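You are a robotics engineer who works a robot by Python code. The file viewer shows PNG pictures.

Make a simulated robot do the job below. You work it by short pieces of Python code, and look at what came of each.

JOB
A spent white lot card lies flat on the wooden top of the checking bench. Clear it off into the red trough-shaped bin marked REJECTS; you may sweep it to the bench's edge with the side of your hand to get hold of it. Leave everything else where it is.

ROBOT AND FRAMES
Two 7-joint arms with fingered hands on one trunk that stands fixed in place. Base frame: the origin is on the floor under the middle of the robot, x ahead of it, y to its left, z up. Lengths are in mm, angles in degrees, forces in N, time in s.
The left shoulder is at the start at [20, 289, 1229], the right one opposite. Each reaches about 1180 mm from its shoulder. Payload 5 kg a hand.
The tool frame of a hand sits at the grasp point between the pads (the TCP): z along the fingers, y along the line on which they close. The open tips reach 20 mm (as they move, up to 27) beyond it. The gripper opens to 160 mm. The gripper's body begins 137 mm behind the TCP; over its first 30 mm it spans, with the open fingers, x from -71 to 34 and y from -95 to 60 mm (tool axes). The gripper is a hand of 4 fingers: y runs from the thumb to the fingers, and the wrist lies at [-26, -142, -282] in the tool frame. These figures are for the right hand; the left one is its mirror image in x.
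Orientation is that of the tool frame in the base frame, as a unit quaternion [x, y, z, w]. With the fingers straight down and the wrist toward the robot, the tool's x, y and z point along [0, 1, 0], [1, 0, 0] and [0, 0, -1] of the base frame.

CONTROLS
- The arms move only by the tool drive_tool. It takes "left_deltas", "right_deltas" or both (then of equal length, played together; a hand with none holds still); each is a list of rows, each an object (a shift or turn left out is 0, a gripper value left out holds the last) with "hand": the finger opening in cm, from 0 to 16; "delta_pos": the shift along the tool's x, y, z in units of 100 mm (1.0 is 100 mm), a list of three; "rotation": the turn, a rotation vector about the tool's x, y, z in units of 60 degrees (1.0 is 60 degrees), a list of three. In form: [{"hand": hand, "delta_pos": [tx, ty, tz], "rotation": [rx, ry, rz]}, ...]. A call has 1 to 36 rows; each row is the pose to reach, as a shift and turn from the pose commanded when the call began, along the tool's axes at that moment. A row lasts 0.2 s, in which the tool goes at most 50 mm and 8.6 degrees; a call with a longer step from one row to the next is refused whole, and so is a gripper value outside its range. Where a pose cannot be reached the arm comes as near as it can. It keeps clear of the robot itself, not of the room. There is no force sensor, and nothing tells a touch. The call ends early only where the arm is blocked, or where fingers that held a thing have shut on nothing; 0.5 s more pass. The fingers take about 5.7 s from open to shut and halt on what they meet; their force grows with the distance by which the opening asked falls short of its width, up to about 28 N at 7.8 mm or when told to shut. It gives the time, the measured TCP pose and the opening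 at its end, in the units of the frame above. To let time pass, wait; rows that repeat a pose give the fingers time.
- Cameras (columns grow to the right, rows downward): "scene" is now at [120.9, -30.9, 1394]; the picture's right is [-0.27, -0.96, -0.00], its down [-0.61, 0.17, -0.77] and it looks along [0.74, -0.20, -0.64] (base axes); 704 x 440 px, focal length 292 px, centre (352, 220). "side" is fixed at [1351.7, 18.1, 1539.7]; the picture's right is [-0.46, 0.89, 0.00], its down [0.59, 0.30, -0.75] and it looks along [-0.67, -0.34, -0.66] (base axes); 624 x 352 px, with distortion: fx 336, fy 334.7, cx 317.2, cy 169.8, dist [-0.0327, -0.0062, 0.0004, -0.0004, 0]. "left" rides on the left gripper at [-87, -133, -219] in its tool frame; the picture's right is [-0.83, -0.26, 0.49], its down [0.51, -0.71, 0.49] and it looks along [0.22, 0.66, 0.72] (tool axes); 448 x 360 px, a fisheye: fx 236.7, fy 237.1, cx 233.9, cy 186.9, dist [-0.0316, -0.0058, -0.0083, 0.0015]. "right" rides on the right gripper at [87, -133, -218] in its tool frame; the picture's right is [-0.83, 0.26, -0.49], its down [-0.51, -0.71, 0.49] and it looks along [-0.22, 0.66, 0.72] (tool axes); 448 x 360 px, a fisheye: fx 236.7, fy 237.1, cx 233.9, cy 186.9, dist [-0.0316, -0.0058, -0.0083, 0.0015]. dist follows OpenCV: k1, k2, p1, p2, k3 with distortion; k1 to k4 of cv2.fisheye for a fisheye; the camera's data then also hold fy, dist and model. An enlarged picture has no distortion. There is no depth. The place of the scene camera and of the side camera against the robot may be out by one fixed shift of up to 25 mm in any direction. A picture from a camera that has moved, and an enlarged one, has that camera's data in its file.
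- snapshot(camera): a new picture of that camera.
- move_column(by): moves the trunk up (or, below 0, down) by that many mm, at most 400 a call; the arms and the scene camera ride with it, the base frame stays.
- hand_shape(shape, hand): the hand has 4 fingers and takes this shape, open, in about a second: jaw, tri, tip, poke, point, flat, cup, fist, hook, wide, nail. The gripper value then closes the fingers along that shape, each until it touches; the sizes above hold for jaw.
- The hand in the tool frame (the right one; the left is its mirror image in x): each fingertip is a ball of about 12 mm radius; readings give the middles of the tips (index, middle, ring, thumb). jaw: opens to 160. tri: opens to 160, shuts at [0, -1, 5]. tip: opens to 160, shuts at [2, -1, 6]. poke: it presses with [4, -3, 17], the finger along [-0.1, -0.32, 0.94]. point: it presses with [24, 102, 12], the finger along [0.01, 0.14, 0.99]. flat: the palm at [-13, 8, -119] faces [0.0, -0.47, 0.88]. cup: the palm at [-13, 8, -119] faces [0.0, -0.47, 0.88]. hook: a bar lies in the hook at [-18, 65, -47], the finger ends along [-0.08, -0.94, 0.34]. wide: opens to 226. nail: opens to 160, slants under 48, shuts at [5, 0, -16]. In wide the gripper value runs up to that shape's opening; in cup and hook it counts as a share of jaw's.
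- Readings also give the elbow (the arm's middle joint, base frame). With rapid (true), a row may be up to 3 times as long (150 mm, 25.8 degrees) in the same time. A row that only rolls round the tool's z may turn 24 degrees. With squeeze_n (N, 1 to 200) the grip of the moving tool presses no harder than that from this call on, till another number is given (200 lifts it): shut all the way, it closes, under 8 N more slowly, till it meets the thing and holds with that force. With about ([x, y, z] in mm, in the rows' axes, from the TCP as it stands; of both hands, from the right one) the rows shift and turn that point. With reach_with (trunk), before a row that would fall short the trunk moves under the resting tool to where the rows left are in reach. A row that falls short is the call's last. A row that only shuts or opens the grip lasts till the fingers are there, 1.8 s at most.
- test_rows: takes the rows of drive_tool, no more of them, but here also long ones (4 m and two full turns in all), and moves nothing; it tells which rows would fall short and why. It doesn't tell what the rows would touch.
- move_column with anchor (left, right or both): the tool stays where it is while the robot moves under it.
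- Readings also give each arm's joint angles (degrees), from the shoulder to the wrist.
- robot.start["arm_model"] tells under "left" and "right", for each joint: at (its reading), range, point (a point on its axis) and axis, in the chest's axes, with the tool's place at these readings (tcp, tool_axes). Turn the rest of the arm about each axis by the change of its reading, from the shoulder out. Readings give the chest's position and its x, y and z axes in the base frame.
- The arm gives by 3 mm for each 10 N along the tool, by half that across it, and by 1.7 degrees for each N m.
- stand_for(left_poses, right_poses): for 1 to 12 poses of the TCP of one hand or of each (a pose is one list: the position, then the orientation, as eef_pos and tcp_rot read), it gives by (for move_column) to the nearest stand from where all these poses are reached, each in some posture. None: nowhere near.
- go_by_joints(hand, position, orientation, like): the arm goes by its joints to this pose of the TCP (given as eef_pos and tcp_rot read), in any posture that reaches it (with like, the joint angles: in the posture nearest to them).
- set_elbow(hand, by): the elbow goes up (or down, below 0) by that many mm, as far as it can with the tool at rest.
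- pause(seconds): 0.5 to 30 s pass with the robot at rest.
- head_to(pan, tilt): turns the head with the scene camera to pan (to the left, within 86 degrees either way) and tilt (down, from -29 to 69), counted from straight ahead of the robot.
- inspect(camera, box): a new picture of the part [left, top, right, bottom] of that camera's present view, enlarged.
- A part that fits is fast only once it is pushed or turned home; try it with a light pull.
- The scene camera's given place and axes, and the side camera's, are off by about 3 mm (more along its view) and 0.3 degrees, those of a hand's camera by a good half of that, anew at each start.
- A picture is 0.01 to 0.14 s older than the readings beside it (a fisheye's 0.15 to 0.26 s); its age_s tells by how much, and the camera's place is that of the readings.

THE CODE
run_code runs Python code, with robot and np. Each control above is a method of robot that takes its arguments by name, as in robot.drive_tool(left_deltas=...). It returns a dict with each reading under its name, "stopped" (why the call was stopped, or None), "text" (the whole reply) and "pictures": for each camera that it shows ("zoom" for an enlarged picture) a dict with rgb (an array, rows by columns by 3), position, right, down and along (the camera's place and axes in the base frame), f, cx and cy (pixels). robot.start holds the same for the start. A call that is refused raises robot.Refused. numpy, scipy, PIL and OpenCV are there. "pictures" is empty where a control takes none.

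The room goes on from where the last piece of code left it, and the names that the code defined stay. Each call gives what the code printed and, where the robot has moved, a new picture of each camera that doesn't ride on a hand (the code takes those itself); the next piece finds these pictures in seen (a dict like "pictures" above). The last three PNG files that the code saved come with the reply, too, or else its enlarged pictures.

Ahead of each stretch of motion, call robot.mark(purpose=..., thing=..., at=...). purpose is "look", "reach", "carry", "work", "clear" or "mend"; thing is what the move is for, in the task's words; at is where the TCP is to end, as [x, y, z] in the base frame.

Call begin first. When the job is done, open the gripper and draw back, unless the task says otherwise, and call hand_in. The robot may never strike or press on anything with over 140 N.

Request:
begin()

```text
The code runs in /workdir/runs/start0.
t: 0.0
left_eef_pos: [705.6, -3.3, 1218.1]
left_tcp_rot: [0.707, 0.708, 0.0, 0.0]
left_gripper_width: 159.6
left_shape: jaw
left_fingertips: [[-10.6, 91.2, 4.7], [19.3, 92.2, 6.2], [47.5, 93.0, -0.3], [-0.9, -93.0, 2.0]]
left_joint angles: [139.0, 13.6, 60.3, 90.2, 102.6, 63.6, -109.3]
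left_elbow: [323.7, 366.5, 1551.5]
right_eef_pos: [534.6, -595.0, 1138.0]
right_tcp_rot: [0.707, 0.707, 0.001, -0.001]
right_gripper_width: 159.7
right_shape: jaw
right_fingertips: [[11.2, 91.0, 4.8], [-18.6, 91.8, 5.5], [-48.5, 93.5, -0.4], [-0.2, -92.7, 3.1]]
right_joint angles: [151.8, -5.4, -58.0, 114.0, -103.8, 54.7, 82.9]
right_elbow: [247.1, -276.6, 1614.5]
trunk travel left (down, up): [-231.0, 459.0]
chest position: [8.9, -3.7, 1227.6]
chest axes: [[1.0, 0.0004, -0.0069], [-0.0004, 1.0, 0.0021], [0.0069, -0.0021, 1.0]]
head pan, tilt: [-15.5, 39.2]
at 0 s; pictures: scene, side
```

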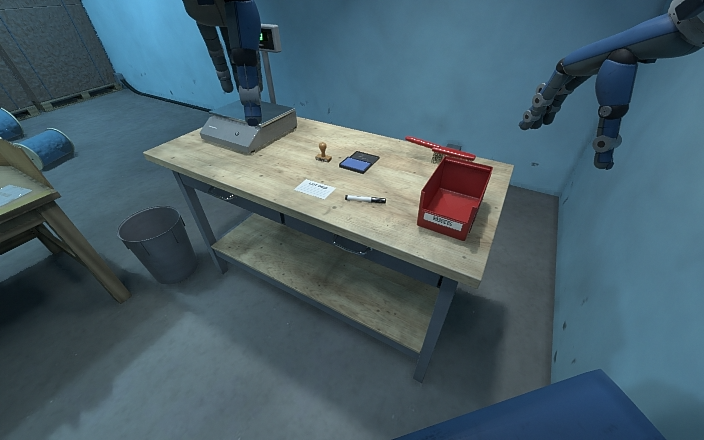

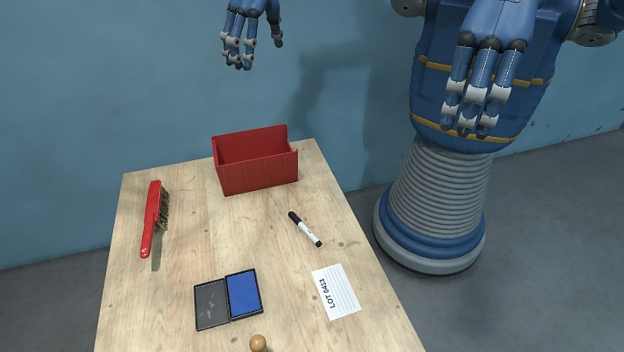

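```python
import numpy as np, cv2
from PIL import Image
print(robot.start.keys())
for k,p in robot.start['pictures'].items():
    print(k,{a:b for a,b in p.items() if a!='rgb'})
print(robot.start['arm_model'])
z1=robot.inspect(camera='scene',box=[270,150,390,225])
z2=robot.inspect(camera='side',box=[280,240,440,330])
z3=robot.inspect(camera='scene',box=[380,130,540,300])
for z in (z1,z2,z3):
    print({a:b for a,b in z['pictures']['zoom'].items() if a!='rgb'}, z['pictures']['zoom']['rgb'].shape)
```

```text
dict_keys(['stopped', 'text', 't', 'left_eef_pos', 'left_tcp_rot', 'left_gripper_width', 'left_shape', 'left_fingertips', 'left_joint angles', 'left_elbow', 'right_eef_pos', 'right_tcp_rot', 'right_gripper_width', 'right_shape', 'right_fingertips', 'right_joint angles', 'right_elbow', 'trunk travel left (down, up)', 'chest position', 'chest axes', 'head pan, tilt', 'pictures', 'arm_model'])
scene {'position': array([ 120.9,  -30.9, 1394. ]), 'right': array([-2.664e-01, -9.639e-01, -2.000e-04]), 'down': array([-0.615 ,  0.1702, -0.77  ]), 'along': array([ 0.7422, -0.205 , -0.6381]), 'f': 291.8, 'cx': 352.0, 'cy': 220.0, 'age_s': 0.036}
right {'position': array([ 400.9, -506.7, 1356.9]), 'right': array([ 0.2601, -0.8347,  0.4853]), 'down': array([-0.709 , -0.5063, -0.4908]), 'along': array([ 0.6555, -0.2164, -0.7235]), 'f': 236.7, 'cx': 233.9, 'cy': 186.9, 'fy': 237.1, 'dist': array([-0.0316, -0.0058, -0.0083,  0.0015]), 'model': 'fisheye', 'age_s': 0.225}
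left {'position': array([ 574.2,  -92.8, 1437.3]), 'right': array([-0.2583, -0.8343, -0.4869]), 'down': array([-0.7096,  0.5059, -0.4903]), 'along': array([ 0.6555,  0.2188, -0.7228]), 'f': 236.7, 'cx': 233.9, 'cy': 186.9, 'fy': 237.1, 'dist': array([-0.0316, -0.0058, -0.0083,  0.0015]), 'model': 'fisheye', 'age_s': 0.238}
side {'position': array([1351.7,   18.1, 1539.7]), 'right': array([-0.459 ,  0.8884,  0.    ]), 'down': array([ 0.5875,  0.3036, -0.7501]), 'along': array([-0.6664, -0.3443, -0.6613]), 'f': 336.0, 'cx': 317.2, 'cy': 169.8, 'fy': 334.7, 'dist': array([-0.0327, -0.0062,  0.0004, -0.0004,  0.    ]), 'model': 'radial', 'age_s': 0.059}
{'left': {'at': [139.05, 13.65, 60.33, 90.23, 102.57, 63.62, -109.29], 'range': [[-66.0, 170.0], [-23.0, 147.0], [-147.0, 147.0], [2.0, 144.0], [-164.0, 164.0], [-115.0, 115.0], [-172.0, 172.0]], 'point': [[11.6, 210.9, 0.6], [11.6, 291.7, 0.4], [96.3, 323.5, 99.4], [311.8, 368.6, 324.6], [400.7, 265.0, 328.1], [543.0, 27.7, 281.1], [576.6, 27.5, 237.6]], 'axis': [[0.0, -1.0, 0.0021], [-0.7597, 0.0014, 0.6502], [-0.6319, -0.2375, -0.7378], [0.5842, 0.4796, -0.6547], [-0.5068, 0.8457, 0.1673], [0.7459, 0.3329, 0.5769], [-0.6124, 0.0021, 0.7906]], 'slides': [False, False, False, False, False, False, False], 'tcp': [689.1, 0.5, 1.2], 'tool_axes': [[-0.0008, 1.0, -0.0033], [0.9999, 0.0009, 0.0133], [0.0133, -0.0033, -0.9999]]}, 'right': {'at': [151.84, -5.44, -58.01, 113.97, -103.8, 54.68, 82.87], 'range': [[-66.0, 170.0], [-23.0, 147.0], [-147.0, 147.0], [2.0, 144.0], [-164.0, 164.0], [-115.0, 115.0], [-172.0, 172.0]], 'point': [[11.6, -205.6, 1.5], [11.6, -286.5, 1.6], [73.8, -273.5, 119.8], [236.5, -272.5, 389.4], [294.5, -388.5, 346.6], [371.5, -616.2, 201.5], [405.1, -616.3, 158.0]], 'axis': [[0.0, -1.0, 0.0021], [0.8848, -0.001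, -0.4659], [0.4638, 0.0966, 0.8807], [0.7271, 0.5265, -0.4407], [0.2741, -0.8111, -0.5167], [0.7847, -0.122, 0.6077], [0.6121, -0.0022, -0.7908]], 'slides': [False, False, False, False, False, False, False], 'tcp': [517.5, -590.6, -78.6], 'tool_axes': [[-0.0004, 1.0, -0.0031], [0.9999, 0.0004, 0.0129], [0.0129, -0.0031, -0.9999]]}}
{'position': array([ 120.9,  -30.9, 1394. ]), 'right': array([-2.664e-01, -9.639e-01, -2.000e-04]), 'down': array([-0.615 ,  0.1702, -0.77  ]), 'along': array([ 0.7422, -0.205 , -0.6381]), 'f': 1711.9, 'cx': 481.1, 'cy': 410.7, 'age_s': 0.036} (440, 704, 3)
{'position': array([1351.7,   18.1, 1539.7]), 'right': array([-0.459 ,  0.8884,  0.    ]), 'down': array([ 0.5875,  0.3036, -0.7501]), 'along': array([-0.6664, -0.3443, -0.6613]), 'f': 1275.1, 'cx': 146.7, 'cy': -268.1, 'age_s': 0.059} (350, 624, 3)
{'position': array([ 120.9,  -30.9, 1394. ]), 'right': array([-2.664e-01, -9.639e-01, -2.000e-04]), 'down': array([-0.615 ,  0.1702, -0.77  ]), 'along': array([ 0.7422, -0.205 , -0.6381]), 'f': 755.3, 'cx': 72.5, 'cy': 232.9, 'age_s': 0.036} (440, 704, 3)
at 0 s; pictures: 002_zoom.png, 003_zoom.png, 004_zoom.png
```

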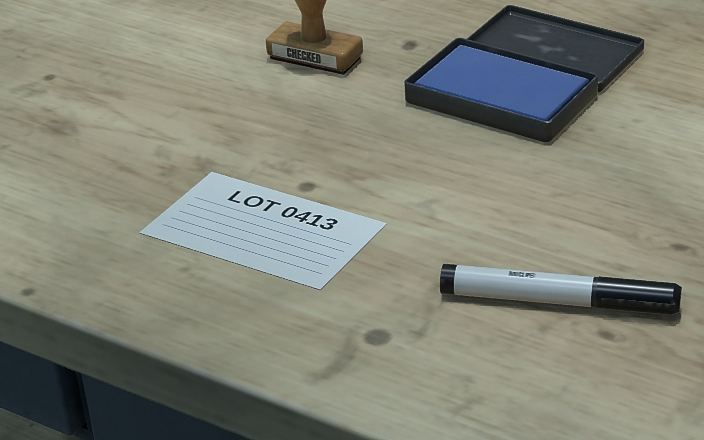

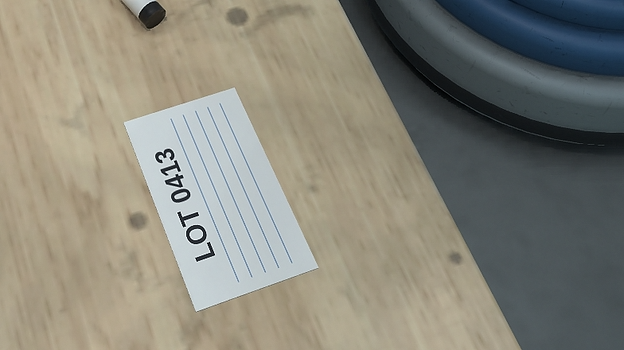

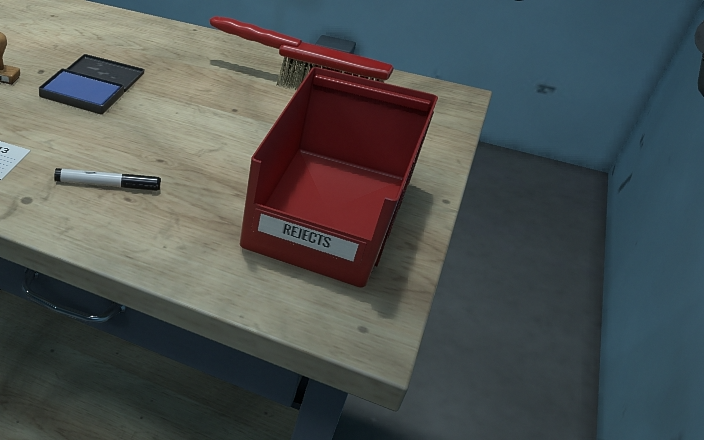

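```python
from scipy.spatial.transform import Rotation as Rot
def ray(p,u,v):
    fx=p['f'];fy=p.get('fy',fx)
    K=np.array([[fx,0,p['cx']],[0,fy,p['cy']],[0,0,1.]])
    pt=np.array([[[u,v]]],float)
    if p.get('model')=='fisheye': x,y=cv2.fisheye.undistortPoints(pt,K,np.array(p['dist'],float))[0,0]
    elif p.get('model')=='radial': x,y=cv2.undistortPoints(pt,K,np.array(p['dist'],float))[0,0]
    else: x,y=(u-p['cx'])/fx,(v-p['cy'])/fy
    d=p['along']+x*p['right']+y*p['down']
    return np.array(p['position'],float),d/np.linalg.norm(d)
def proj(p,P):
    P=np.atleast_2d(P).astype(float)-p['position']
    c=np.stack([P@p['right'],P@p['down'],P@p['along']],1)
    fx=p['f'];fy=p.get('fy',fx)
    K=np.array([[fx,0,p['cx']],[0,fy,p['cy']],[0,0,1.]])
    if p.get('model')=='fisheye': return cv2.fisheye.projectPoints(c[None],np.zeros(3),np.zeros(3),K,np.array(p['dist'],float))[0][0]
    if p.get('model')=='radial': return cv2.projectPoints(c,np.zeros(3),np.zeros(3),K,np.array(p['dist'],float))[0][:,0]
    return np.stack([fx*c[:,0]/c[:,2]+p['cx'],fy*c[:,1]/c[:,2]+p['cy']],1)
def tri(rs):
    A=np.zeros((3,3));b=np.zeros(3)
    for o,d in rs:
        M=np.eye(3)-np.outer(d,d);A+=M;b+=M@o
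    X=np.linalg.solve(A,b)
    return X,[np.linalg.norm(np.cross(X-o,d)) for o,d in rs]
def onz(p,u,v,z):
    o,d=ray(p,u,v);return o+d*(z-o[2])/d[2]
np.set_printoptions(precision=1,suppress=True)
Z1,Z2,Z3=[z['pictures']['zoom'] for z in (z1,z2,z3)]
a=[(211.5,171.5),(386.5,223.5),(321,289.5),(139.5,232.5)]
b=[(196.5,311),(124.5,122.5),(235,87.5),(318.5,267)]
for x,y in zip(a,b):
    print(tri([ray(Z1,*x),ray(Z2,*y)]))
L=robot.snapshot(camera='left')['pictures']['left'];R=robot.snapshot(camera='right')['pictures']['right']
Image.fromarray(L['rgb']).resize((896,720),Image.LANCZOS).save('L.png');Image.fromarray(R['rgb']).resize((896,720),Image.LANCZOS).save('R.png')
```

```text
(array([1053.5, -109. ,  824.6]), [np.float64(4.481985960877525), np.float64(4.481985960877478)])
(array([ 966.8, -201.1,  824.2]), [np.float64(4.802708847631029), np.float64(4.802708847631069)])
(array([ 911.6, -149.9,  823.7]), [np.float64(4.913904649959352), np.float64(4.913904649959302)])
(array([998.4, -57.6, 823.9]), [np.float64(4.369998979787019), np.float64(4.369998979787038)])
at 0 s; pictures: L.png, R.png
```

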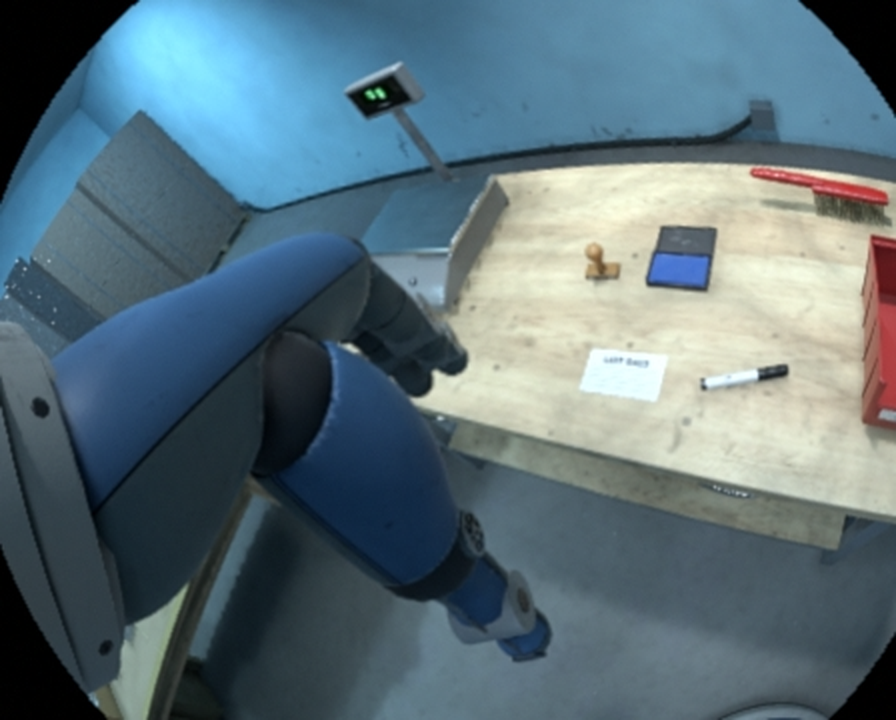

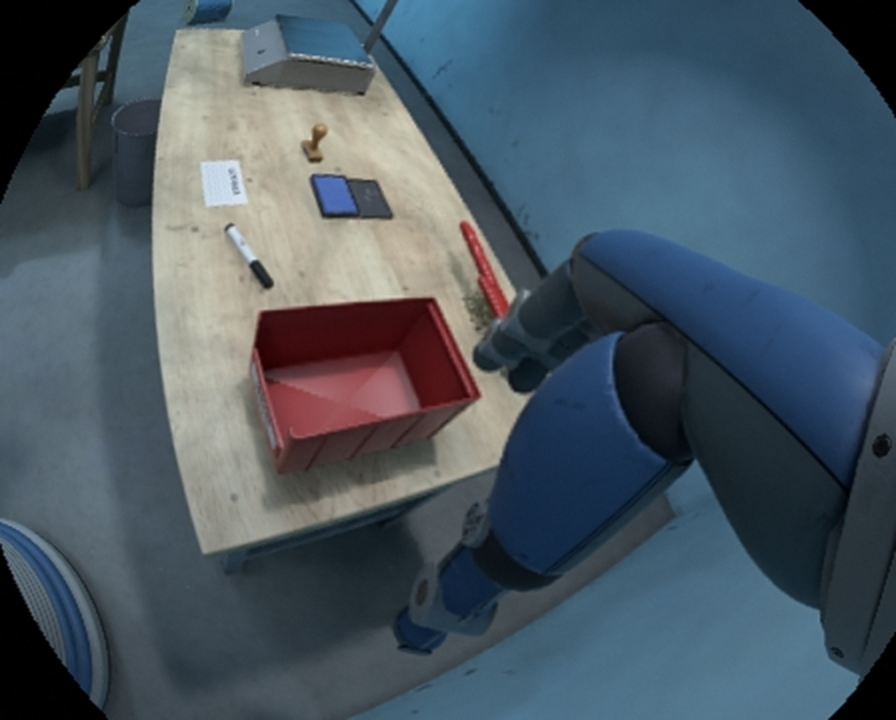

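```python
ZL=robot.inspect(camera='left',box=[270,150,360,222])['pictures']['zoom']
ZR=robot.inspect(camera='right',box=[70,60,160,132])['pictures']['zoom']
ZRb=robot.inspect(camera='right',box=[85,135,265,290])['pictures']['zoom']
for z in (ZL,ZR,ZRb):
    print({a:b for a,b in z.items() if a!='rgb'}, z['rgb'].shape)
```

```text
{'position': array([ 574.2,  -92.8, 1437.3]), 'right': array([-0.3, -0.8, -0.5]), 'down': array([-0.7,  0.5, -0.5]), 'along': array([ 0.7,  0.2, -0.7]), 'f': 996.3, 'cx': -153.6, 'cy': 228.1, 'age_s': 0.238} (448, 448, 3)
{'position': array([ 400.9, -506.7, 1356.9]), 'right': array([ 0.3, -0.8,  0.5]), 'down': array([-0.7, -0.5, -0.5]), 'along': array([ 0.7, -0.2, -0.7]), 'f': 660.8, 'cx': 666.4, 'cy': 562.6, 'age_s': 0.225} (448, 448, 3)
{'position': array([ 400.9, -506.7, 1356.9]), 'right': array([ 0.3, -0.8,  0.5]), 'down': array([-0.7, -0.5, -0.5]), 'along': array([ 0.7, -0.2, -0.7]), 'f': 466.2, 'cx': 381.4, 'cy': 153.4, 'age_s': 0.225} (448, 448, 3)
at 0 s; pictures: 007_zoom.png, 008_zoom.png, 009_zoom.png
```

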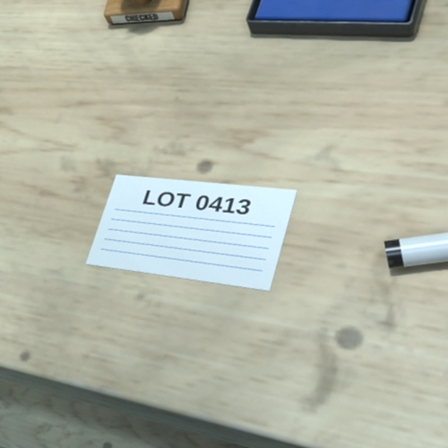

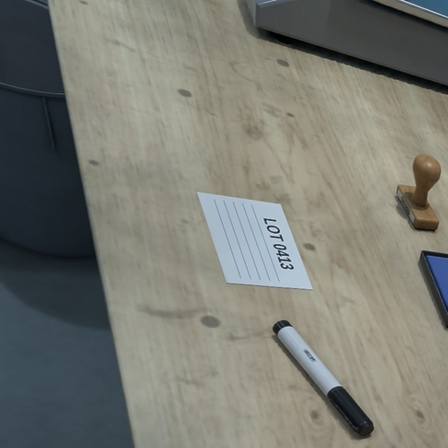

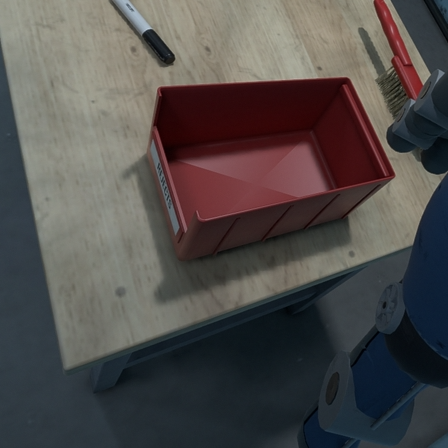

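```python
l=[(116,174.5),(297,189.5),(270.5,290.5),(86,263.5)]
r=[(280.5,204),(312.5,289.5),(226.5,283),(197,192)]
for i in range(4):
    rs=dict(sc=ray(Z1,*a[i]),si=ray(Z2,*b[i]),L=ray(ZL,*l[i]),R=ray(ZR,*r[i]))
    for pr in (('L','R'),('sc','si'),('L','si'),('R','si'),('L','sc'),('R','sc')):
        X,e=tri([rs[k] for k in pr]);print(i,pr,X,np.array(e))
# knots
for nm,pl,pr_,psc,psi in [('k1',(204.5,166),(309,246.5),(306,187),(138,220)),('k2',(348.5,338),(210,321.5),(377,337),(236,16)),('k3',(25,356),(93.5,162),(28,292),(456,258))]:
    print(nm,tri([ray(ZL,*pl),ray(ZR,*pr_)]),tri([ray(Z1,*psc),ray(Z2,*psi)]))
```

```text
0 ('L', 'R') [1032.5 -118.1  829.7] [0.6 0.6]
0 ('sc', 'si') [1053.5 -109.   824.6] [4.5 4.5]
0 ('L', 'si') [1047.1 -113.1  807.9] [5.7 5.7]
0 ('R', 'si') [1050.3 -106.8  815.3] [0.8 0.8]
0 ('L', 'sc') [1020.9 -113.9  844.9] [3.4 3.4]
0 ('R', 'sc') [1041.1 -113.6  828.3] [4.1 4.1]
1 ('L', 'R') [ 946.4 -210.   830.4] [0.3 0.3]
1 ('sc', 'si') [ 966.8 -201.1  824.2] [4.8 4.8]
1 ('L', 'si') [ 958.4 -207.7  807.7] [6.4 6.4]
1 ('R', 'si') [ 962.8 -200.   814.4] [1.1 1.1]
1 ('L', 'sc') [ 936.9 -203.2  845.7] [3.6 3.6]
1 ('R', 'sc') [ 955.5 -205.3  827.9] [4.5 4.5]
2 ('L', 'R') [ 891.4 -159.2  830.3] [0.5 0.5]
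2 ('sc', 'si') [ 911.6 -149.9  823.7] [4.9 4.9]
2 ('L', 'si') [ 901.9 -155.1  806.8] [6.3 6.3]
2 ('R', 'si') [ 906.8 -147.8  814.1] [0.9 0.9]
2 ('L', 'sc') [ 883.6 -153.8  844.8] [3.5 3.5]
2 ('R', 'sc') [ 899.4 -154.5  828.4] [4.4 4.4]
3 ('L', 'R') [977.7 -67.4 829.5] [0.6 0.6]
3 ('sc', 'si') [998.4 -57.6 823.9] [4.4 4.4]
3 ('L', 'si') [990.9 -60.6 807.3] [5.8 5.8]
3 ('R', 'si') [994.3 -54.6 814.8] [0.6 0.6]
3 ('L', 'sc') [968.7 -64.3 842.9] [3.5 3.5]
3 ('R', 'sc') [985.5 -62.6 828.1] [4. 4.]
k1 (array([ 999.7, -171.8,  829.8]), [np.float64(0.3168449952451105), np.float64(0.31684499524516824)]) (array([1020.5, -163. ,  824.1]), [np.float64(4.250718540766517), np.float64(4.250718540766428)])
k2 (array([ 840.7, -179.8,  829.4]), [np.float64(0.6386234650006248), np.float64(0.6386234650003946)]) (array([ 860.1, -171.6,  823.2]), [np.float64(4.152079062221932), np.float64(4.152079062221955)])
k3 (array([935.5,   0.4, 829.6]), [np.float64(0.6665648000516072), np.float64(0.6665648000514365)]) (array([956.5,  11. , 822.8]), [np.float64(4.474788940979904), np.float64(4.474788940979906)])
at 0 s; pictures: none, as the robot has not moved
```

```python
ZT=830.
card=np.array([tri([ray(ZL,*l[i]),ray(ZR,*r[i])])[0] for i in range(4)])
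print(card, np.linalg.norm(np.diff(np.vstack([card,card[:1]]),axis=0),axis=1))
# edge
for u,v in [(0,367),(140,402),(310,444)]: print('L edge',onz(ZL,u,v,ZT))
for u,v in [(48,2),(88,218),(134,446)]: print('R edge',onz(ZR,u,v,ZT))
for u,v in [(0,42),(33,212),(63,369),(412,246)]: print('Rb edge',onz(ZRb,u,v,ZT))
from scipy.optimize import least_squares
P=list(card)+[np.array([999.7,-171.8,829.8]),np.array([840.7,-179.8,829.4]),np.array([935.5,0.4,829.6])]
S0=robot.start['pictures']['scene'];D0=robot.start['pictures']['side']
Image.fromarray(S0['rgb']).resize((1408,880),Image.LANCZOS).save('S.png')
Image.fromarray(D0['rgb']).resize((1248,704),Image.LANCZOS).save('D.png')
z=robot.inspect(camera='side',box=[180,110,340,200])['pictures']['zoom'];Z4=z
Image.fromarray(z['rgb']).save('Z4.png')
```

```text
[[1032.5 -118.1  829.7]
 [ 946.4 -210.   830.4]
 [ 891.4 -159.2  830.3]
 [ 977.7  -67.4  829.5]] [125.9  74.9 126.   74.7]
L edge [936.5  19.9 830. ]
L edge [864.8 -53.7 830. ]
L edge [ 793.7 -127.2  830. ]
R edge [1102.4  181.5  830. ]
R edge [871.8 -47.2 830. ]
R edge [ 693.6 -227.1  830. ]
Rb edge [ 722.4 -198.2  830. ]
Rb edge [ 571.7 -348.9  830. ]
Rb edge [ 462.5 -457.6  830. ]
Rb edge [ 755.9 -754.9  830. ]
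at 0 s; pictures: S.png, D.png, Z4.png
```

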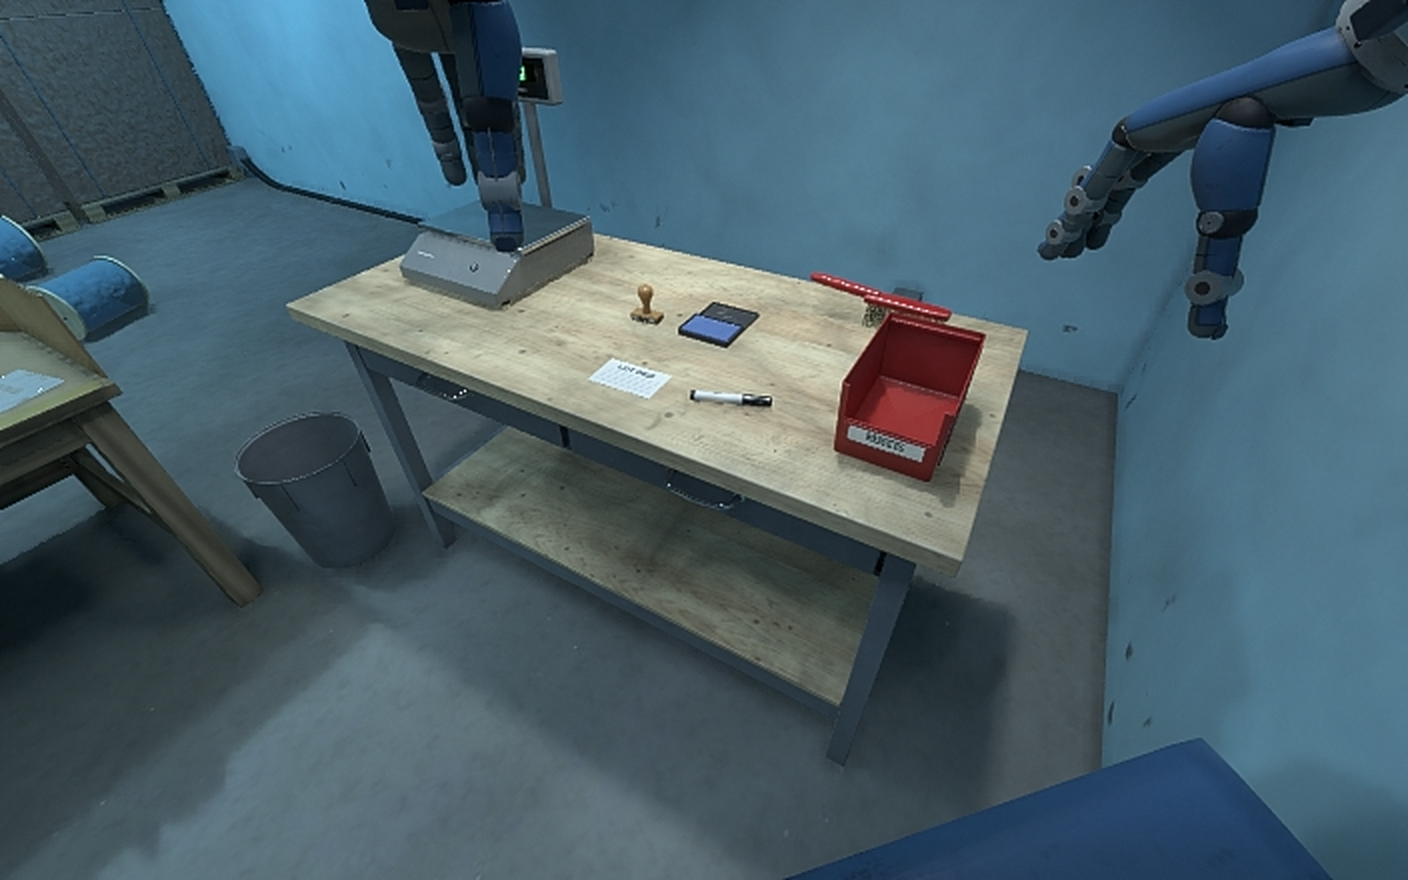

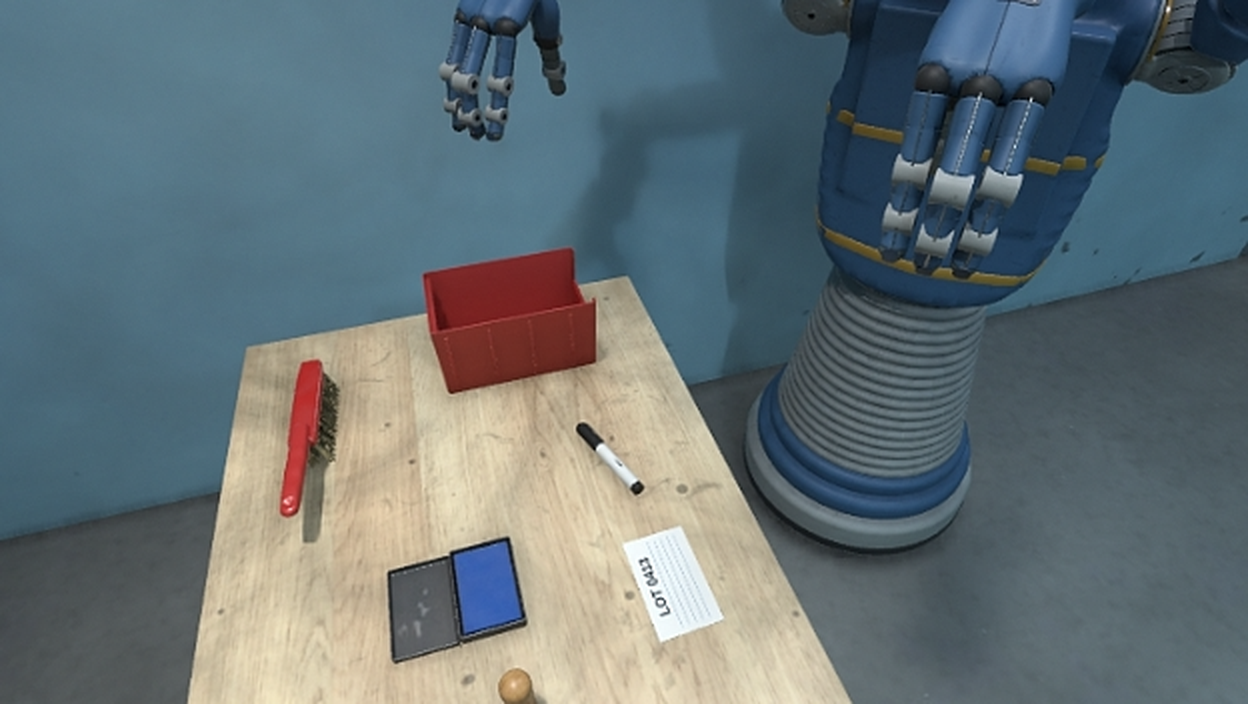

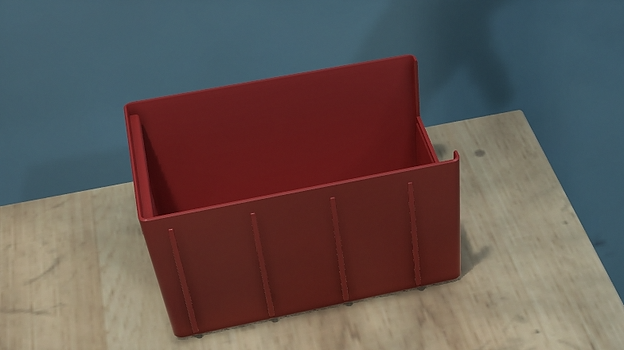

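```python
U=np.array([1,1,0])/2**.5;N=np.array([1,-1,0])/2**.5;K=np.array([0,0,1.]);N0=650.5
def B(P): P=np.asarray(P,float);return np.stack([P@U,P@N-N0,P@K-ZT],-1)
def W(u,n,h): return U*u+N*(n+N0)+K*(h+ZT)
psc=a+[(306,187),(377,337),(28,292)];psi=b+[(138,220),(236,16),(456,258)]
corner=np.array([462.5,-457.6,830.])
def sh(p,s): q=dict(p);q['position']=p['position']+s;return q
f1=least_squares(lambda s:np.r_[(proj(sh(Z1,s),np.array(P))-psc).ravel(),2*(proj(sh(Z3,s),corner)-(406,391)).ravel()],np.zeros(3))
f2=least_squares(lambda s:np.r_[(proj(sh(Z2,s),np.array(P))-psi).ravel(),(proj(sh(Z4,s),corner)-(521,110)).ravel()],np.zeros(3))
SS,DS=f1.x,f2.x;print(SS,np.abs(f1.fun).max(),DS,np.abs(f2.fun).max())
print('card',B(card))
for nm,p3,p4,pr_ in [('front-left top',(252,158),(458,158),(159,87)),('back-left top',(312,68),(141,221),(349,77)),('back-right top',(438,96),(125,105),(395,177)),('front-right top',(396,201),(413,55),(198,222))]:
    X,e=tri([ray(sh(Z3,SS),*p3),ray(sh(Z4,DS),*p4),ray(ZRb,*pr_)]);print(nm,B(X),np.array(e))
print('bottom',B(onz(sh(Z3,SS),241,247,ZT)),B(onz(sh(Z3,SS),365,287,ZT)),B(onz(sh(Z4,DS),177,337,ZT)),B(onz(sh(Z4,DS),460,277,ZT)))
print('front lip',B(tri([ray(sh(Z3,SS),372,238),ray(sh(Z4,DS),419,118)])[0]))
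print('marker',B(onz(sh(Z1,SS),441,279,ZT+8)),B(onz(sh(Z1,SS),681,297,ZT+8)))
print('pad',B(onz(sh(Z1,SS),406,101,ZT)),B(onz(sh(Z1,SS),549,143,ZT)))
print('stamp',B(onz(sh(Z1,SS),268,60,ZT)),B(onz(sh(Z1,SS),345,75,ZT)))
print('thickness',B(tri([ray(sh(Z3,SS),398,410),(corner,K)])[0]))
AM=robot.start['arm_model']
def fk(side,q,st):
    m=AM[side];Rr=np.eye(3);t=np.zeros(3);pts=[]
    for i in range(7):
        p=np.array(m['point'][i]);ax=np.array(m['axis'][i]);ax=ax/np.linalg.norm(ax)
        pts.append(Rr@p+t)
        Ri=Rot.from_rotvec(ax*np.radians(q[i]-m['at'][i])).as_matrix()
        t=t+Rr@(p-Ri@p);Rr=Rr@Ri
    C=np.array(st['chest axes']).T;c=np.array(st['chest position'])
    return C@(Rr@np.array(m['tcp'])+t)+c, C@Rr@np.array(m['tool_axes']).T, np.array([C@p+c for p in pts])
st=robot.start
print(fk('right',st['right_joint angles'],st))
z=robot.inspect(camera='scene',box=[490,20,680,180])
z=robot.inspect(camera='side',box=[410,20,560,150])
z=robot.inspect(camera='scene',box=[190,160,400,290])
```

```text
[-8.7 -6.4 -2.3] 4.1647816282979875 [-22.8 -14.5   2.5] 1.391108630150029
card [[646.6 163.1  -0.3]
 [520.7 167.2   0.4]
 [517.7  92.3   0.3]
 [643.6  88.5  -0.5]]
front-left top [211.3 112.4 123.9] [1.2 0.7 1. ]
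back-left top [212.5 340.4 123.3] [1.9 1.  1.3]
back-right top [ 66.4 340.1 123.2] [1.2 0.3 1.3]
front-right top [ 66.9 110.8 122.7] [1.  0.5 0.8]
bottom [207.9 117.6   0. ] [ 69.5 120.3   0. ] [204.4 337.2   0. ] [205.6 114.    0. ]
front lip [ 78.7 113.   69.4]
marker [459.  125.7   8. ] [335.2 176.1   8. ]
pad [587.8 298.2   0. ] [481.1 297.4   0. ]
stamp [699.2 299.7   0. ] [641.9 307.9   0. ]
thickness [  3.3   0.1 -31.4]
(array([ 525.8, -593.7, 1143.4]), array([[-0.,  1.,  0.],
       [ 1.,  0.,  0.],
       [ 0.,  0., -1.]]), array([[  20.6, -209.3, 1228.6],
       [  20.6, -290.2, 1228.5],
       [  83.7, -277.5, 1346.3],
       [ 248.5, -277.2, 1614.6],
       [ 306.1, -393.1, 1571. ],
       [ 382. , -620.3, 1424.6],
       [ 415.2, -620.3, 1380.8]]))
at 0 s; pictures: 011_zoom.png, 012_zoom.png, 013_zoom.png
```

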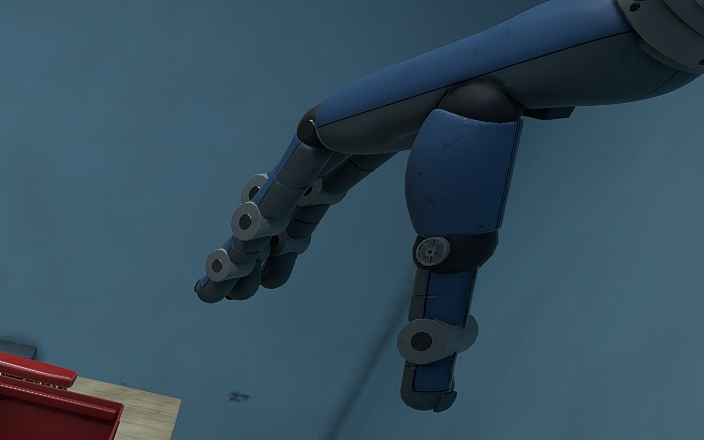

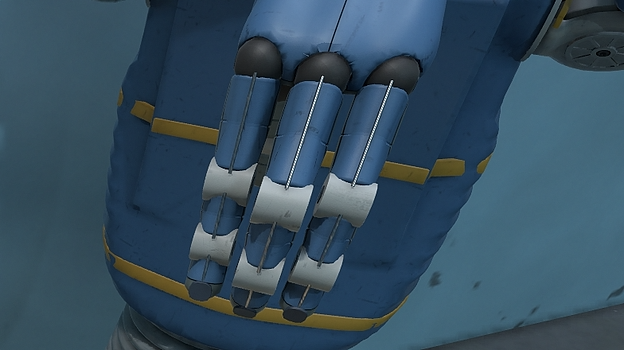

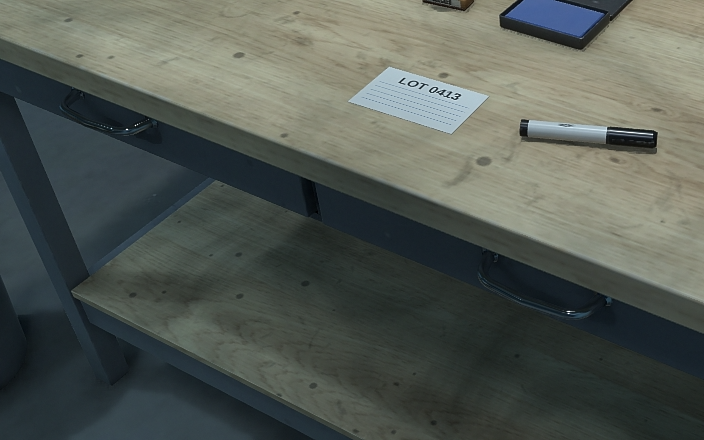

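```python
OFF=np.array(st['right_eef_pos'])-fk('right',st['right_joint angles'],st)[0]
rng=np.array(AM['right']['range'])
def ik(p,Rm,q0,s=None):
    s=s or st
    q=np.array(q0,float)
    for it in range(40):
        def e(q):
            pp,RR,_=fk('right',q,s)
            return np.r_[(pp+OFF-p),300*Rot.from_matrix(RR@Rm.T).as_rotvec()]
        e0=e(q)
        if np.linalg.norm(e0)<.3:break
        J=np.stack([(e(q+np.eye(7)[i]*.05)-e0)/.05 for i in range(7)],1)
        dq=-J.T@np.linalg.solve(J@J.T+.05*np.eye(6),e0)
        q=np.clip(q+dq*min(1,8/np.abs(dq).max()),rng[:,0]+2,rng[:,1]-2)
    return q,np.linalg.norm(e0)
def dirv(head,pitch):
    h,p=np.radians([head,pitch]);return np.array([np.cos(h)*np.cos(p),np.sin(h)*np.cos(p),-np.sin(p)])
def Rjaw(head,pitch,roll=0):
    z=dirv(head,pitch);x=dirv(head+90,0);y=np.cross(z,x)
    return np.stack([x,y,z],1)@Rot.from_euler('z',roll,degrees=True).as_matrix()
ft=np.array([0,.88,.47]);ft/=np.linalg.norm(ft);pt_=np.cross([1,0,0],ft)
def Rside(head,pitch):
    f=dirv(head,pitch);p=dirv(head+90,0);x=np.cross(f,p)
    return np.stack([x,f,p],1)@np.stack([[1,0,0],ft,pt_],1).T
cur=[np.array(st['right_eef_pos'],float),Rot.from_quat(st['right_tcp_rot']).as_matrix()]
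def torows(poses,hands=None,base=None):
    p0,R0=base or cur;rows=[]
    for i,(p,Rm) in enumerate(poses):
        d={'delta_pos':(R0.T@(p-p0)/100).tolist(),'rotation':(np.degrees(Rot.from_matrix(R0.T@Rm).as_rotvec())/60).tolist()}
        if hands is not None and hands[i] is not None:d['hand']=float(hands[i])
        rows.append(d)
    return rows
from scipy.spatial.transform import Slerp
def lin(A,Bp,n):
    sl=Slerp([0,1],Rot.from_matrix([A[1],Bp[1]]))
    return [(A[0]+(Bp[0]-A[0])*t,sl(t).as_matrix()) for t in np.linspace(0,1,n+1)[1:]]
tip=np.array([-48,165,-35.])
Rs=Rside(20,30)
for hd in (0,-20,-35):
  Rp=Rjaw(hd,0)
  wps=[(W(582,140,60)-Rs@tip,Rs),(W(582,140,12)-Rs@tip,Rs),(W(582,20,12)-Rs@tip,Rs),(W(570,0,70)-Rs@tip,Rs),(W(540,-90,0),Rp),(W(570,-20,0),Rp),(W(500,-40,120),Rjaw(hd,20)),(W(140,200,260),Rjaw(20,75)),(W(140,220,110),Rjaw(35,80))]
  q=st['right_joint angles'];prev=cur
  for w in wps:
    for p_,R_ in lin(prev,w,10): q,e=ik(p_,R_,q)
    pts=fk('right',q,st)[2]+OFF
    print(q,round(e,1),'elbow',B(pts[3]),'wrist',B(pts[5]));prev=w
  print(robot.test_rows(right_deltas=torows(wps))['text'])
```

```text
[119.9  -6.9 -12.7  86.8 -66.1  56.3 145.5] 0.0 elbow [ 132.2 -172.1  585.6] wrist [256.9  68.9 272.5]
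[115.   -6.3 -12.2  84.6 -63.8  56.5 142.1] 0.0 elbow [ 139.9 -158.   550.8] wrist [256.9  68.9 224.5]
[121.4 -13.7  -6.1 100.8 -50.9  57.2 130.3] 0.3 elbow [ 162.3 -220.4  590.6] wrist [256.7 -51.  224.5]
[129.6 -14.6  -4.9 107.2 -51.9  56.8 132.3] 0.0 elbow [ 144.5 -249.9  642.5] wrist [244.8 -71.1 282.4]
[ 75.6 -21.   -0.4  68.   17.3 113.   -9.4] 69.9 elbow [ 207.9 -257.   256. ] wrist [ 308.5 -247.6 -145.8]
[ 73.4 -20.1  -3.4  56.5  15.6 110.7  -8.8] 0.1 elbow [ 200.  -253.2  239.5] wrist [ 351.9 -200.6 -142.4]
[108.5 -19.2   9.3 106.3  20.1 106.9  -3.2] 0.0 elbow [ 212.1 -241.8  494.1] wrist [ 259.6 -243.    82.5]
[149.6   9.  -34.7 104.6 -92.1  47.8  61.5] 0.0 elbow [ -74.  -186.1  757. ] wrist [-62.  135.  495.4]
[132.1  17.4 -30.1  91.2 -98.9  53.8  53.2] 0.0 elbow [-55.9 -82.1 653.5] wrist [-50.9 213.2 362.9]
right hand would fall short: row 5 (row 5: joint 2, 6 at its end (1 is at the shoulder); short by 15.0 mm and 11.0 degrees; another posture of the arm reaches the last pose; with reach_with the robot looks for a place from which the rows are in reach)
right fingertips at the last pose, as now bent (base frame): [[780.0, -455.0, 954.0], [798.0, -479.0, 953.0], [814.0, -503.0, 959.0], [637.0, -568.0, 924.0]]
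[119.9  -6.9 -12.7  86.8 -66.1  56.3 145.5] 0.0 elbow [ 132.2 -172.1  585.6] wrist [256.9  68.9 272.5]
[115.   -6.3 -12.2  84.6 -63.8  56.5 142.1] 0.0 elbow [ 139.9 -158.   550.8] wrist [256.9  68.9 224.5]
[121.4 -13.7  -6.1 100.8 -50.9  57.2 130.3] 0.3 elbow [ 162.3 -220.4  590.6] wrist [256.7 -51.  224.5]
[129.6 -14.6  -4.9 107.2 -51.9  56.8 132.3] 0.0 elbow [ 144.5 -249.9  642.5] wrist [244.8 -71.1 282.4]
[ 70.8 -21.    8.7  55.5  23.4 113.  -26.8] 85.8 elbow [ 201.  -271.1  223.9] wrist [ 377.7 -291.2 -150.4]
[ 66.9 -20.6   9.9  41.6  16.4 110.9 -30. ] 0.2 elbow [ 191.5 -277.8  198.5] wrist [ 426.8 -264.3 -142.3]
[105.  -18.7  21.7  96.8  36.2 111.4 -18.6] 0.0 elbow [ 217.  -241.1  470.5] wrist [ 343.5 -313.    82.5]
[164.8  63.2   8.  104.7 -61.1 -24.   -6.7] 0.0 elbow [-404.3  -81.3  583. ] wrist [-62.  135.  495.4]
[130.6  69.1  32.6  91.3 -43.8 -30.7 -44.1] 0.0 elbow [-367.3  -24.3  486.2] wrist [-51.  213.1 362.8]
right hand would fall short: row 5, 6 (row 5: joint 2, 6 at its end (1 is at the shoulder); short by 22.0 mm and 17.0 degrees; another posture of the arm reaches the last pose; with reach_with the robot looks for a place from which the rows are in reach)
right fingertips at the last pose, as now bent (base frame): [[780.0, -455.0, 954.0], [798.0, -479.0, 953.0], [814.0, -503.0, 959.0], [637.0, -568.0, 924.0]]
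[119.9  -6.9 -12.7  86.8 -66.1  56.3 145.5] 0.0 elbow [ 132.2 -172.1  585.6] wrist [256.9  68.9 272.5]
[115.   -6.3 -12.2  84.6 -63.8  56.5 142.1] 0.0 elbow [ 139.9 -158.   550.8] wrist [256.9  68.9 224.5]
[121.4 -13.7  -6.1 100.8 -50.9  57.2 130.3] 0.3 elbow [ 162.3 -220.4  590.6] wrist [256.7 -51.  224.5]
[129.6 -14.6  -4.9 107.2 -51.9  56.8 132.3] 0.0 elbow [ 144.5 -249.9  642.5] wrist [244.8 -71.1 282.4]
[ 60.9 -21.   19.6  34.3  15.  113.  -45. ] 78.4 elbow [ 179.9 -300.6  163.7] wrist [ 443.3 -310.3 -156. ]
[ 50.9 -20.   52.8  12.2 -25.2 103.2 -51.1] 64.6 elbow [ 157.3 -334.3  117.9] wrist [ 474.5 -272.9 -141.6]
[ 55.    7.3  93.   84.3 -50.8 113.  -91.8] 0.3 elbow [  59.1 -147.6  137.7] wrist [ 419.6 -344.2   82.5]
[  79.    80.8  115.8  104.6   88.4   53.  -170. ] 29.2 elbow [-420.8  -41.9  388.5] wrist [-61.8 135.  495.6]
[  45.5   68.2  145.    89.6   93.3   59.8 -170. ] 191.9 elbow [-366.6  -28.1  284.2] wrist [-43.7 219.8 361.2]
right hand would fall short: row 5, 6, 8, 9 (row 5: joint 2, 6 at its end (1 is at the shoulder); short by 27.0 mm and 23.0 degrees; another posture of the arm reaches the last pose; with reach_with the robot looks for a place from which the rows are in reach)
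right fingertips at the last pose, as now bent (base frame): [[780.0, -455.0, 954.0], [798.0, -479.0, 953.0], [814.0, -503.0, 959.0], [637.0, -568.0, 924.0]]
at 0 s; pictures: scene, side
```

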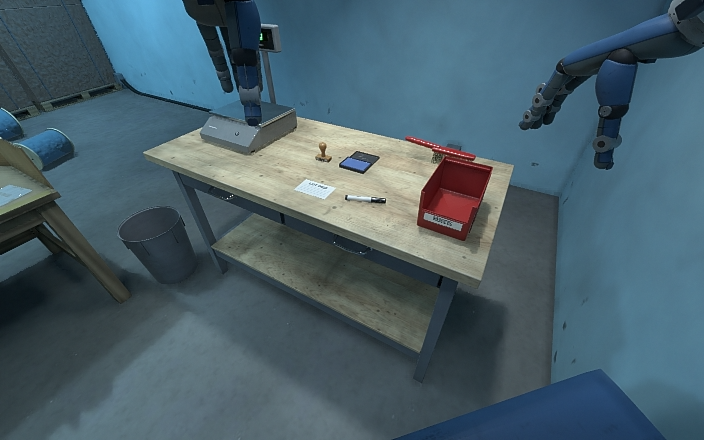

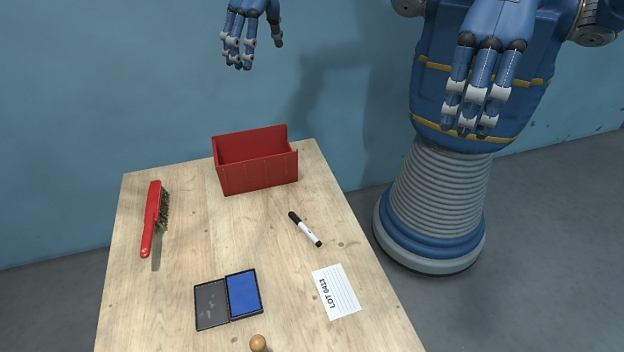

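```python
def Rside(head,pitch,pron=0):
    f=dirv(head,pitch);p=dirv(head+90,0);x=np.cross(f,p)
    return Rot.from_rotvec(-f*np.radians(pron)).as_matrix()@np.stack([x,f,p],1)@np.stack([[1,0,0],ft,pt_],1).T
Rs=Rside(25,30,12);print('palm normal',Rs@pt_*100)
for hd,pi in ((0,10),(0,15),(-10,15),(-10,20),(-20,20)):
  Rp=Rjaw(hd,pi)
  wps=[(W(582,140,60)-Rs@tip,Rs),(W(582,140,12)-Rs@tip,Rs),(W(582,20,12)-Rs@tip,Rs),(W(570,0,50)-Rs@tip,Rs),(W(565,-20,2)-60*dirv(hd-10,0),Rp),(W(565,-20,2),Rp),(W(560,-20,60),Rjaw(hd,pi+10)),(W(400,60,200),Rjaw(10,50)),(W(140,200,260),Rjaw(30,75)),(W(140,220,110),Rjaw(45,80))]
  q=st['right_joint angles'];prev=cur
  for i,w in enumerate(wps):
    for p_,R_ in lin(prev,w,10): q,e=ik(p_,R_,q)
    pts=fk('right',q,st)[2]+OFF
    if i in(4,5,6) or (hd,pi)==(0,10):print(q,round(e,1),'elbow',B(pts[3]),'wrist',B(pts[5]))
    prev=w
  print(hd,pi,robot.test_rows(right_deltas=torows(wps))['text'].split('\n')[0])
```

```text
palm normal [-50.8  84.3 -18. ]
[118.7  -7.6 -16.3  82.6 -75.9  58.5 141.6] 0.0 elbow [ 137.  -172.1  577.4] wrist [260.9  94.2 285.2]
[114.1  -6.8 -15.6  80.6 -73.8  57.9 138.3] 0.0 elbow [ 143.  -157.9  544.1] wrist [260.9  94.3 237.2]
[121.2 -14.   -9.1  97.9 -61.8  56.4 126.2] 0.0 elbow [ 163.1 -220.7  589.5] wrist [260.9 -25.7 237.2]
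[127.  -15.1  -8.2 103.5 -61.9  56.8 126.6] 0.0 elbow [ 153.1 -243.8  626.2] wrist [248.9 -45.7 275.2]
[ 84.3 -21.    3.7  80.6  17.7 113.   -7.6] 18.2 elbow [ 220.3 -247.8  317.6] wrist [ 295.7 -258.4  -89.6]
[ 82.9 -19.7   1.9  71.7  15.8 107.2  -8.1] 0.1 elbow [ 214.3 -239.1  307.1] wrist [ 332.5 -215.1  -89.3]
[ 98.9 -19.2   7.7  90.   18.1 100.6  -7.3] 0.2 elbow [ 219.6 -233.4  424.5] wrist [ 319.5 -223.2   22.5]
[139.   -2.8  -2.5 121.8 -12.1  60.8   7.4] 0.0 elbow [  54.8 -212.4  707.6] wrist [147.  -84.8 324.4]
[ 152.6   20.5  -27.2   98.5 -111.    45.2   65.2] 0.1 elbow [-152.7 -148.6  745.9] wrist [-70.2 171.  495.5]
[ 133.2   26.8  -21.2   84.3 -118.2   52.6   57.5] 0.0 elbow [-116.9  -54.9  639.1] wrist [-49.2 246.4 362.9]
0 10 every row is in reach
[ 88.1 -21.    6.2  85.5  17.7 111.7  -7.9] 0.3 elbow [ 223.8 -246.3  345.2] wrist [ 293.3 -268.9  -62.7]
[ 87.  -19.3   4.2  77.2  16.  104.1  -8.3] 0.1 elbow [ 217.  -233.6  336.4] wrist [ 327.7 -219.9  -62.6]
[102.5 -18.2   9.8  93.4  18.1  95.8  -8.2] 0.2 elbow [ 214.7 -229.2  451.2] wrist [ 318.  -224.6   49.9]
0 15 every row is in reach
[ 86.  -21.   13.4  79.7  22.6 112.9 -17.4] 0.3 elbow [ 224.1 -251.7  330.3] wrist [ 340.6 -312.2  -62.7]
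[ 85.1 -18.9  11.2  72.7  20.7 105.8 -17.7] 0.1 elbow [ 216.1 -236.3  323.1] wrist [ 366.  -258.   -62.6]
[100.1 -16.2  18.2  89.2  24.2  99.1 -18.6] 0.2 elbow [ 211.4 -218.7  435.2] wrist [ 357.2 -263.5   50. ]
-10 15 every row is in reach
[ 89.8 -21.   14.9  84.2  25.  109.1 -16.7] 0.3 elbow [ 226.8 -250.2  358.2] wrist [ 338.1 -315.9  -35.5]
[ 89.  -18.9  12.6  77.4  23.  102.2 -17.2] 0.1 elbow [ 219.1 -234.1  352. ] wrist [ 363.4 -261.7  -35.4]
[103.5 -15.8  19.4  92.   26.4  94.  -18.9] 0.2 elbow [ 207.6 -218.4  461.2] wrist [ 357.4 -263.3   77.5]
-10 20 every row is in reach
[ 85.9 -21.   21.8  75.3  28.4 111.4 -26.5] 0.3 elbow [ 226.1 -256.   331.7] wrist [ 393.  -350.8  -35.5]
[ 85.5 -18.5  19.6  70.2  26.5 105.1 -26.8] 0.0 elbow [ 217.3 -237.1  327.9] wrist [ 408.5 -293.   -35.5]
[ 99.3 -14.2  27.5  85.3  31.1  99.4 -28.8] 0.2 elbow [ 206.5 -208.8  432.2] wrist [ 402.7 -294.7   77.5]
-20 20 every row is in reach
at 0 s; pictures: scene, side
```

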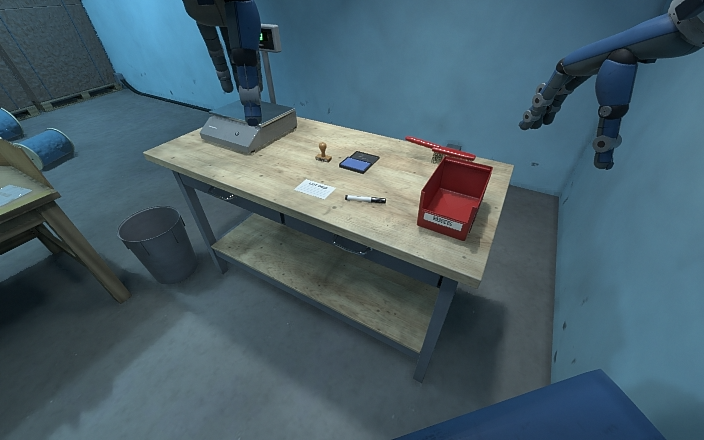

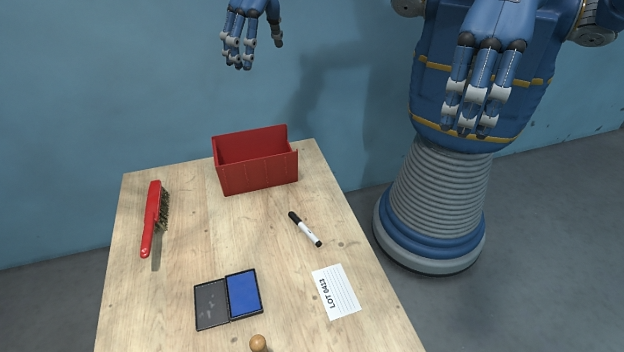

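```python
robot.mark(purpose='reach',thing='white lot card',at=(W(582,140,12)-Rs@tip).round().tolist())
res=robot.hand_shape(shape='flat',hand='right')
print(res['text'])
z=robot.inspect(camera='scene',box=[460,0,700,160])
z=robot.inspect(camera='side',box=[170,0,320,85])
```

```text
t: 0.9
left_eef_pos: [705.6, -4.4, 1220.1]
left_tcp_rot: [0.707, 0.708, -0.001, -0.001]
left_gripper_width: 159.6
left_shape: jaw
left_fingertips: [[-10.6, 91.2, 4.7], [19.3, 92.2, 6.2], [47.5, 93.0, -0.3], [-0.9, -93.0, 2.0]]
left_joint angles: [139.1, 13.6, 60.3, 90.2, 102.6, 63.7, -109.3]
left_elbow: [322.0, 366.5, 1549.1]
right_eef_pos: [534.6, -594.9, 1138.1]
right_tcp_rot: [0.708, 0.706, 0.001, -0.002]
right_gripper_width: 0.3
right_shape: flat
right_fingertips: [[18.9, 144.9, -28.9], [-19.2, 162.5, -24.7], [-57.6, 151.2, -32.8], [74.3, 86.0, -72.6]]
right_joint angles: [151.9, -5.4, -58.0, 114.0, -103.7, 54.7, 83.0]
right_elbow: [246.9, -276.4, 1611.8]
trunk travel left (down, up): [-231.0, 459.0]
chest position: [8.6, -3.6, 1227.6]
chest axes: [[1.0, 0.0, -0.0069], [0.0, 1.0, 0.0021], [0.0069, -0.0021, 1.0]]
head pan, tilt: [-15.5, 39.2]
at 1 s; pictures: scene, side, 025_zoom.png, 026_zoom.png
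```

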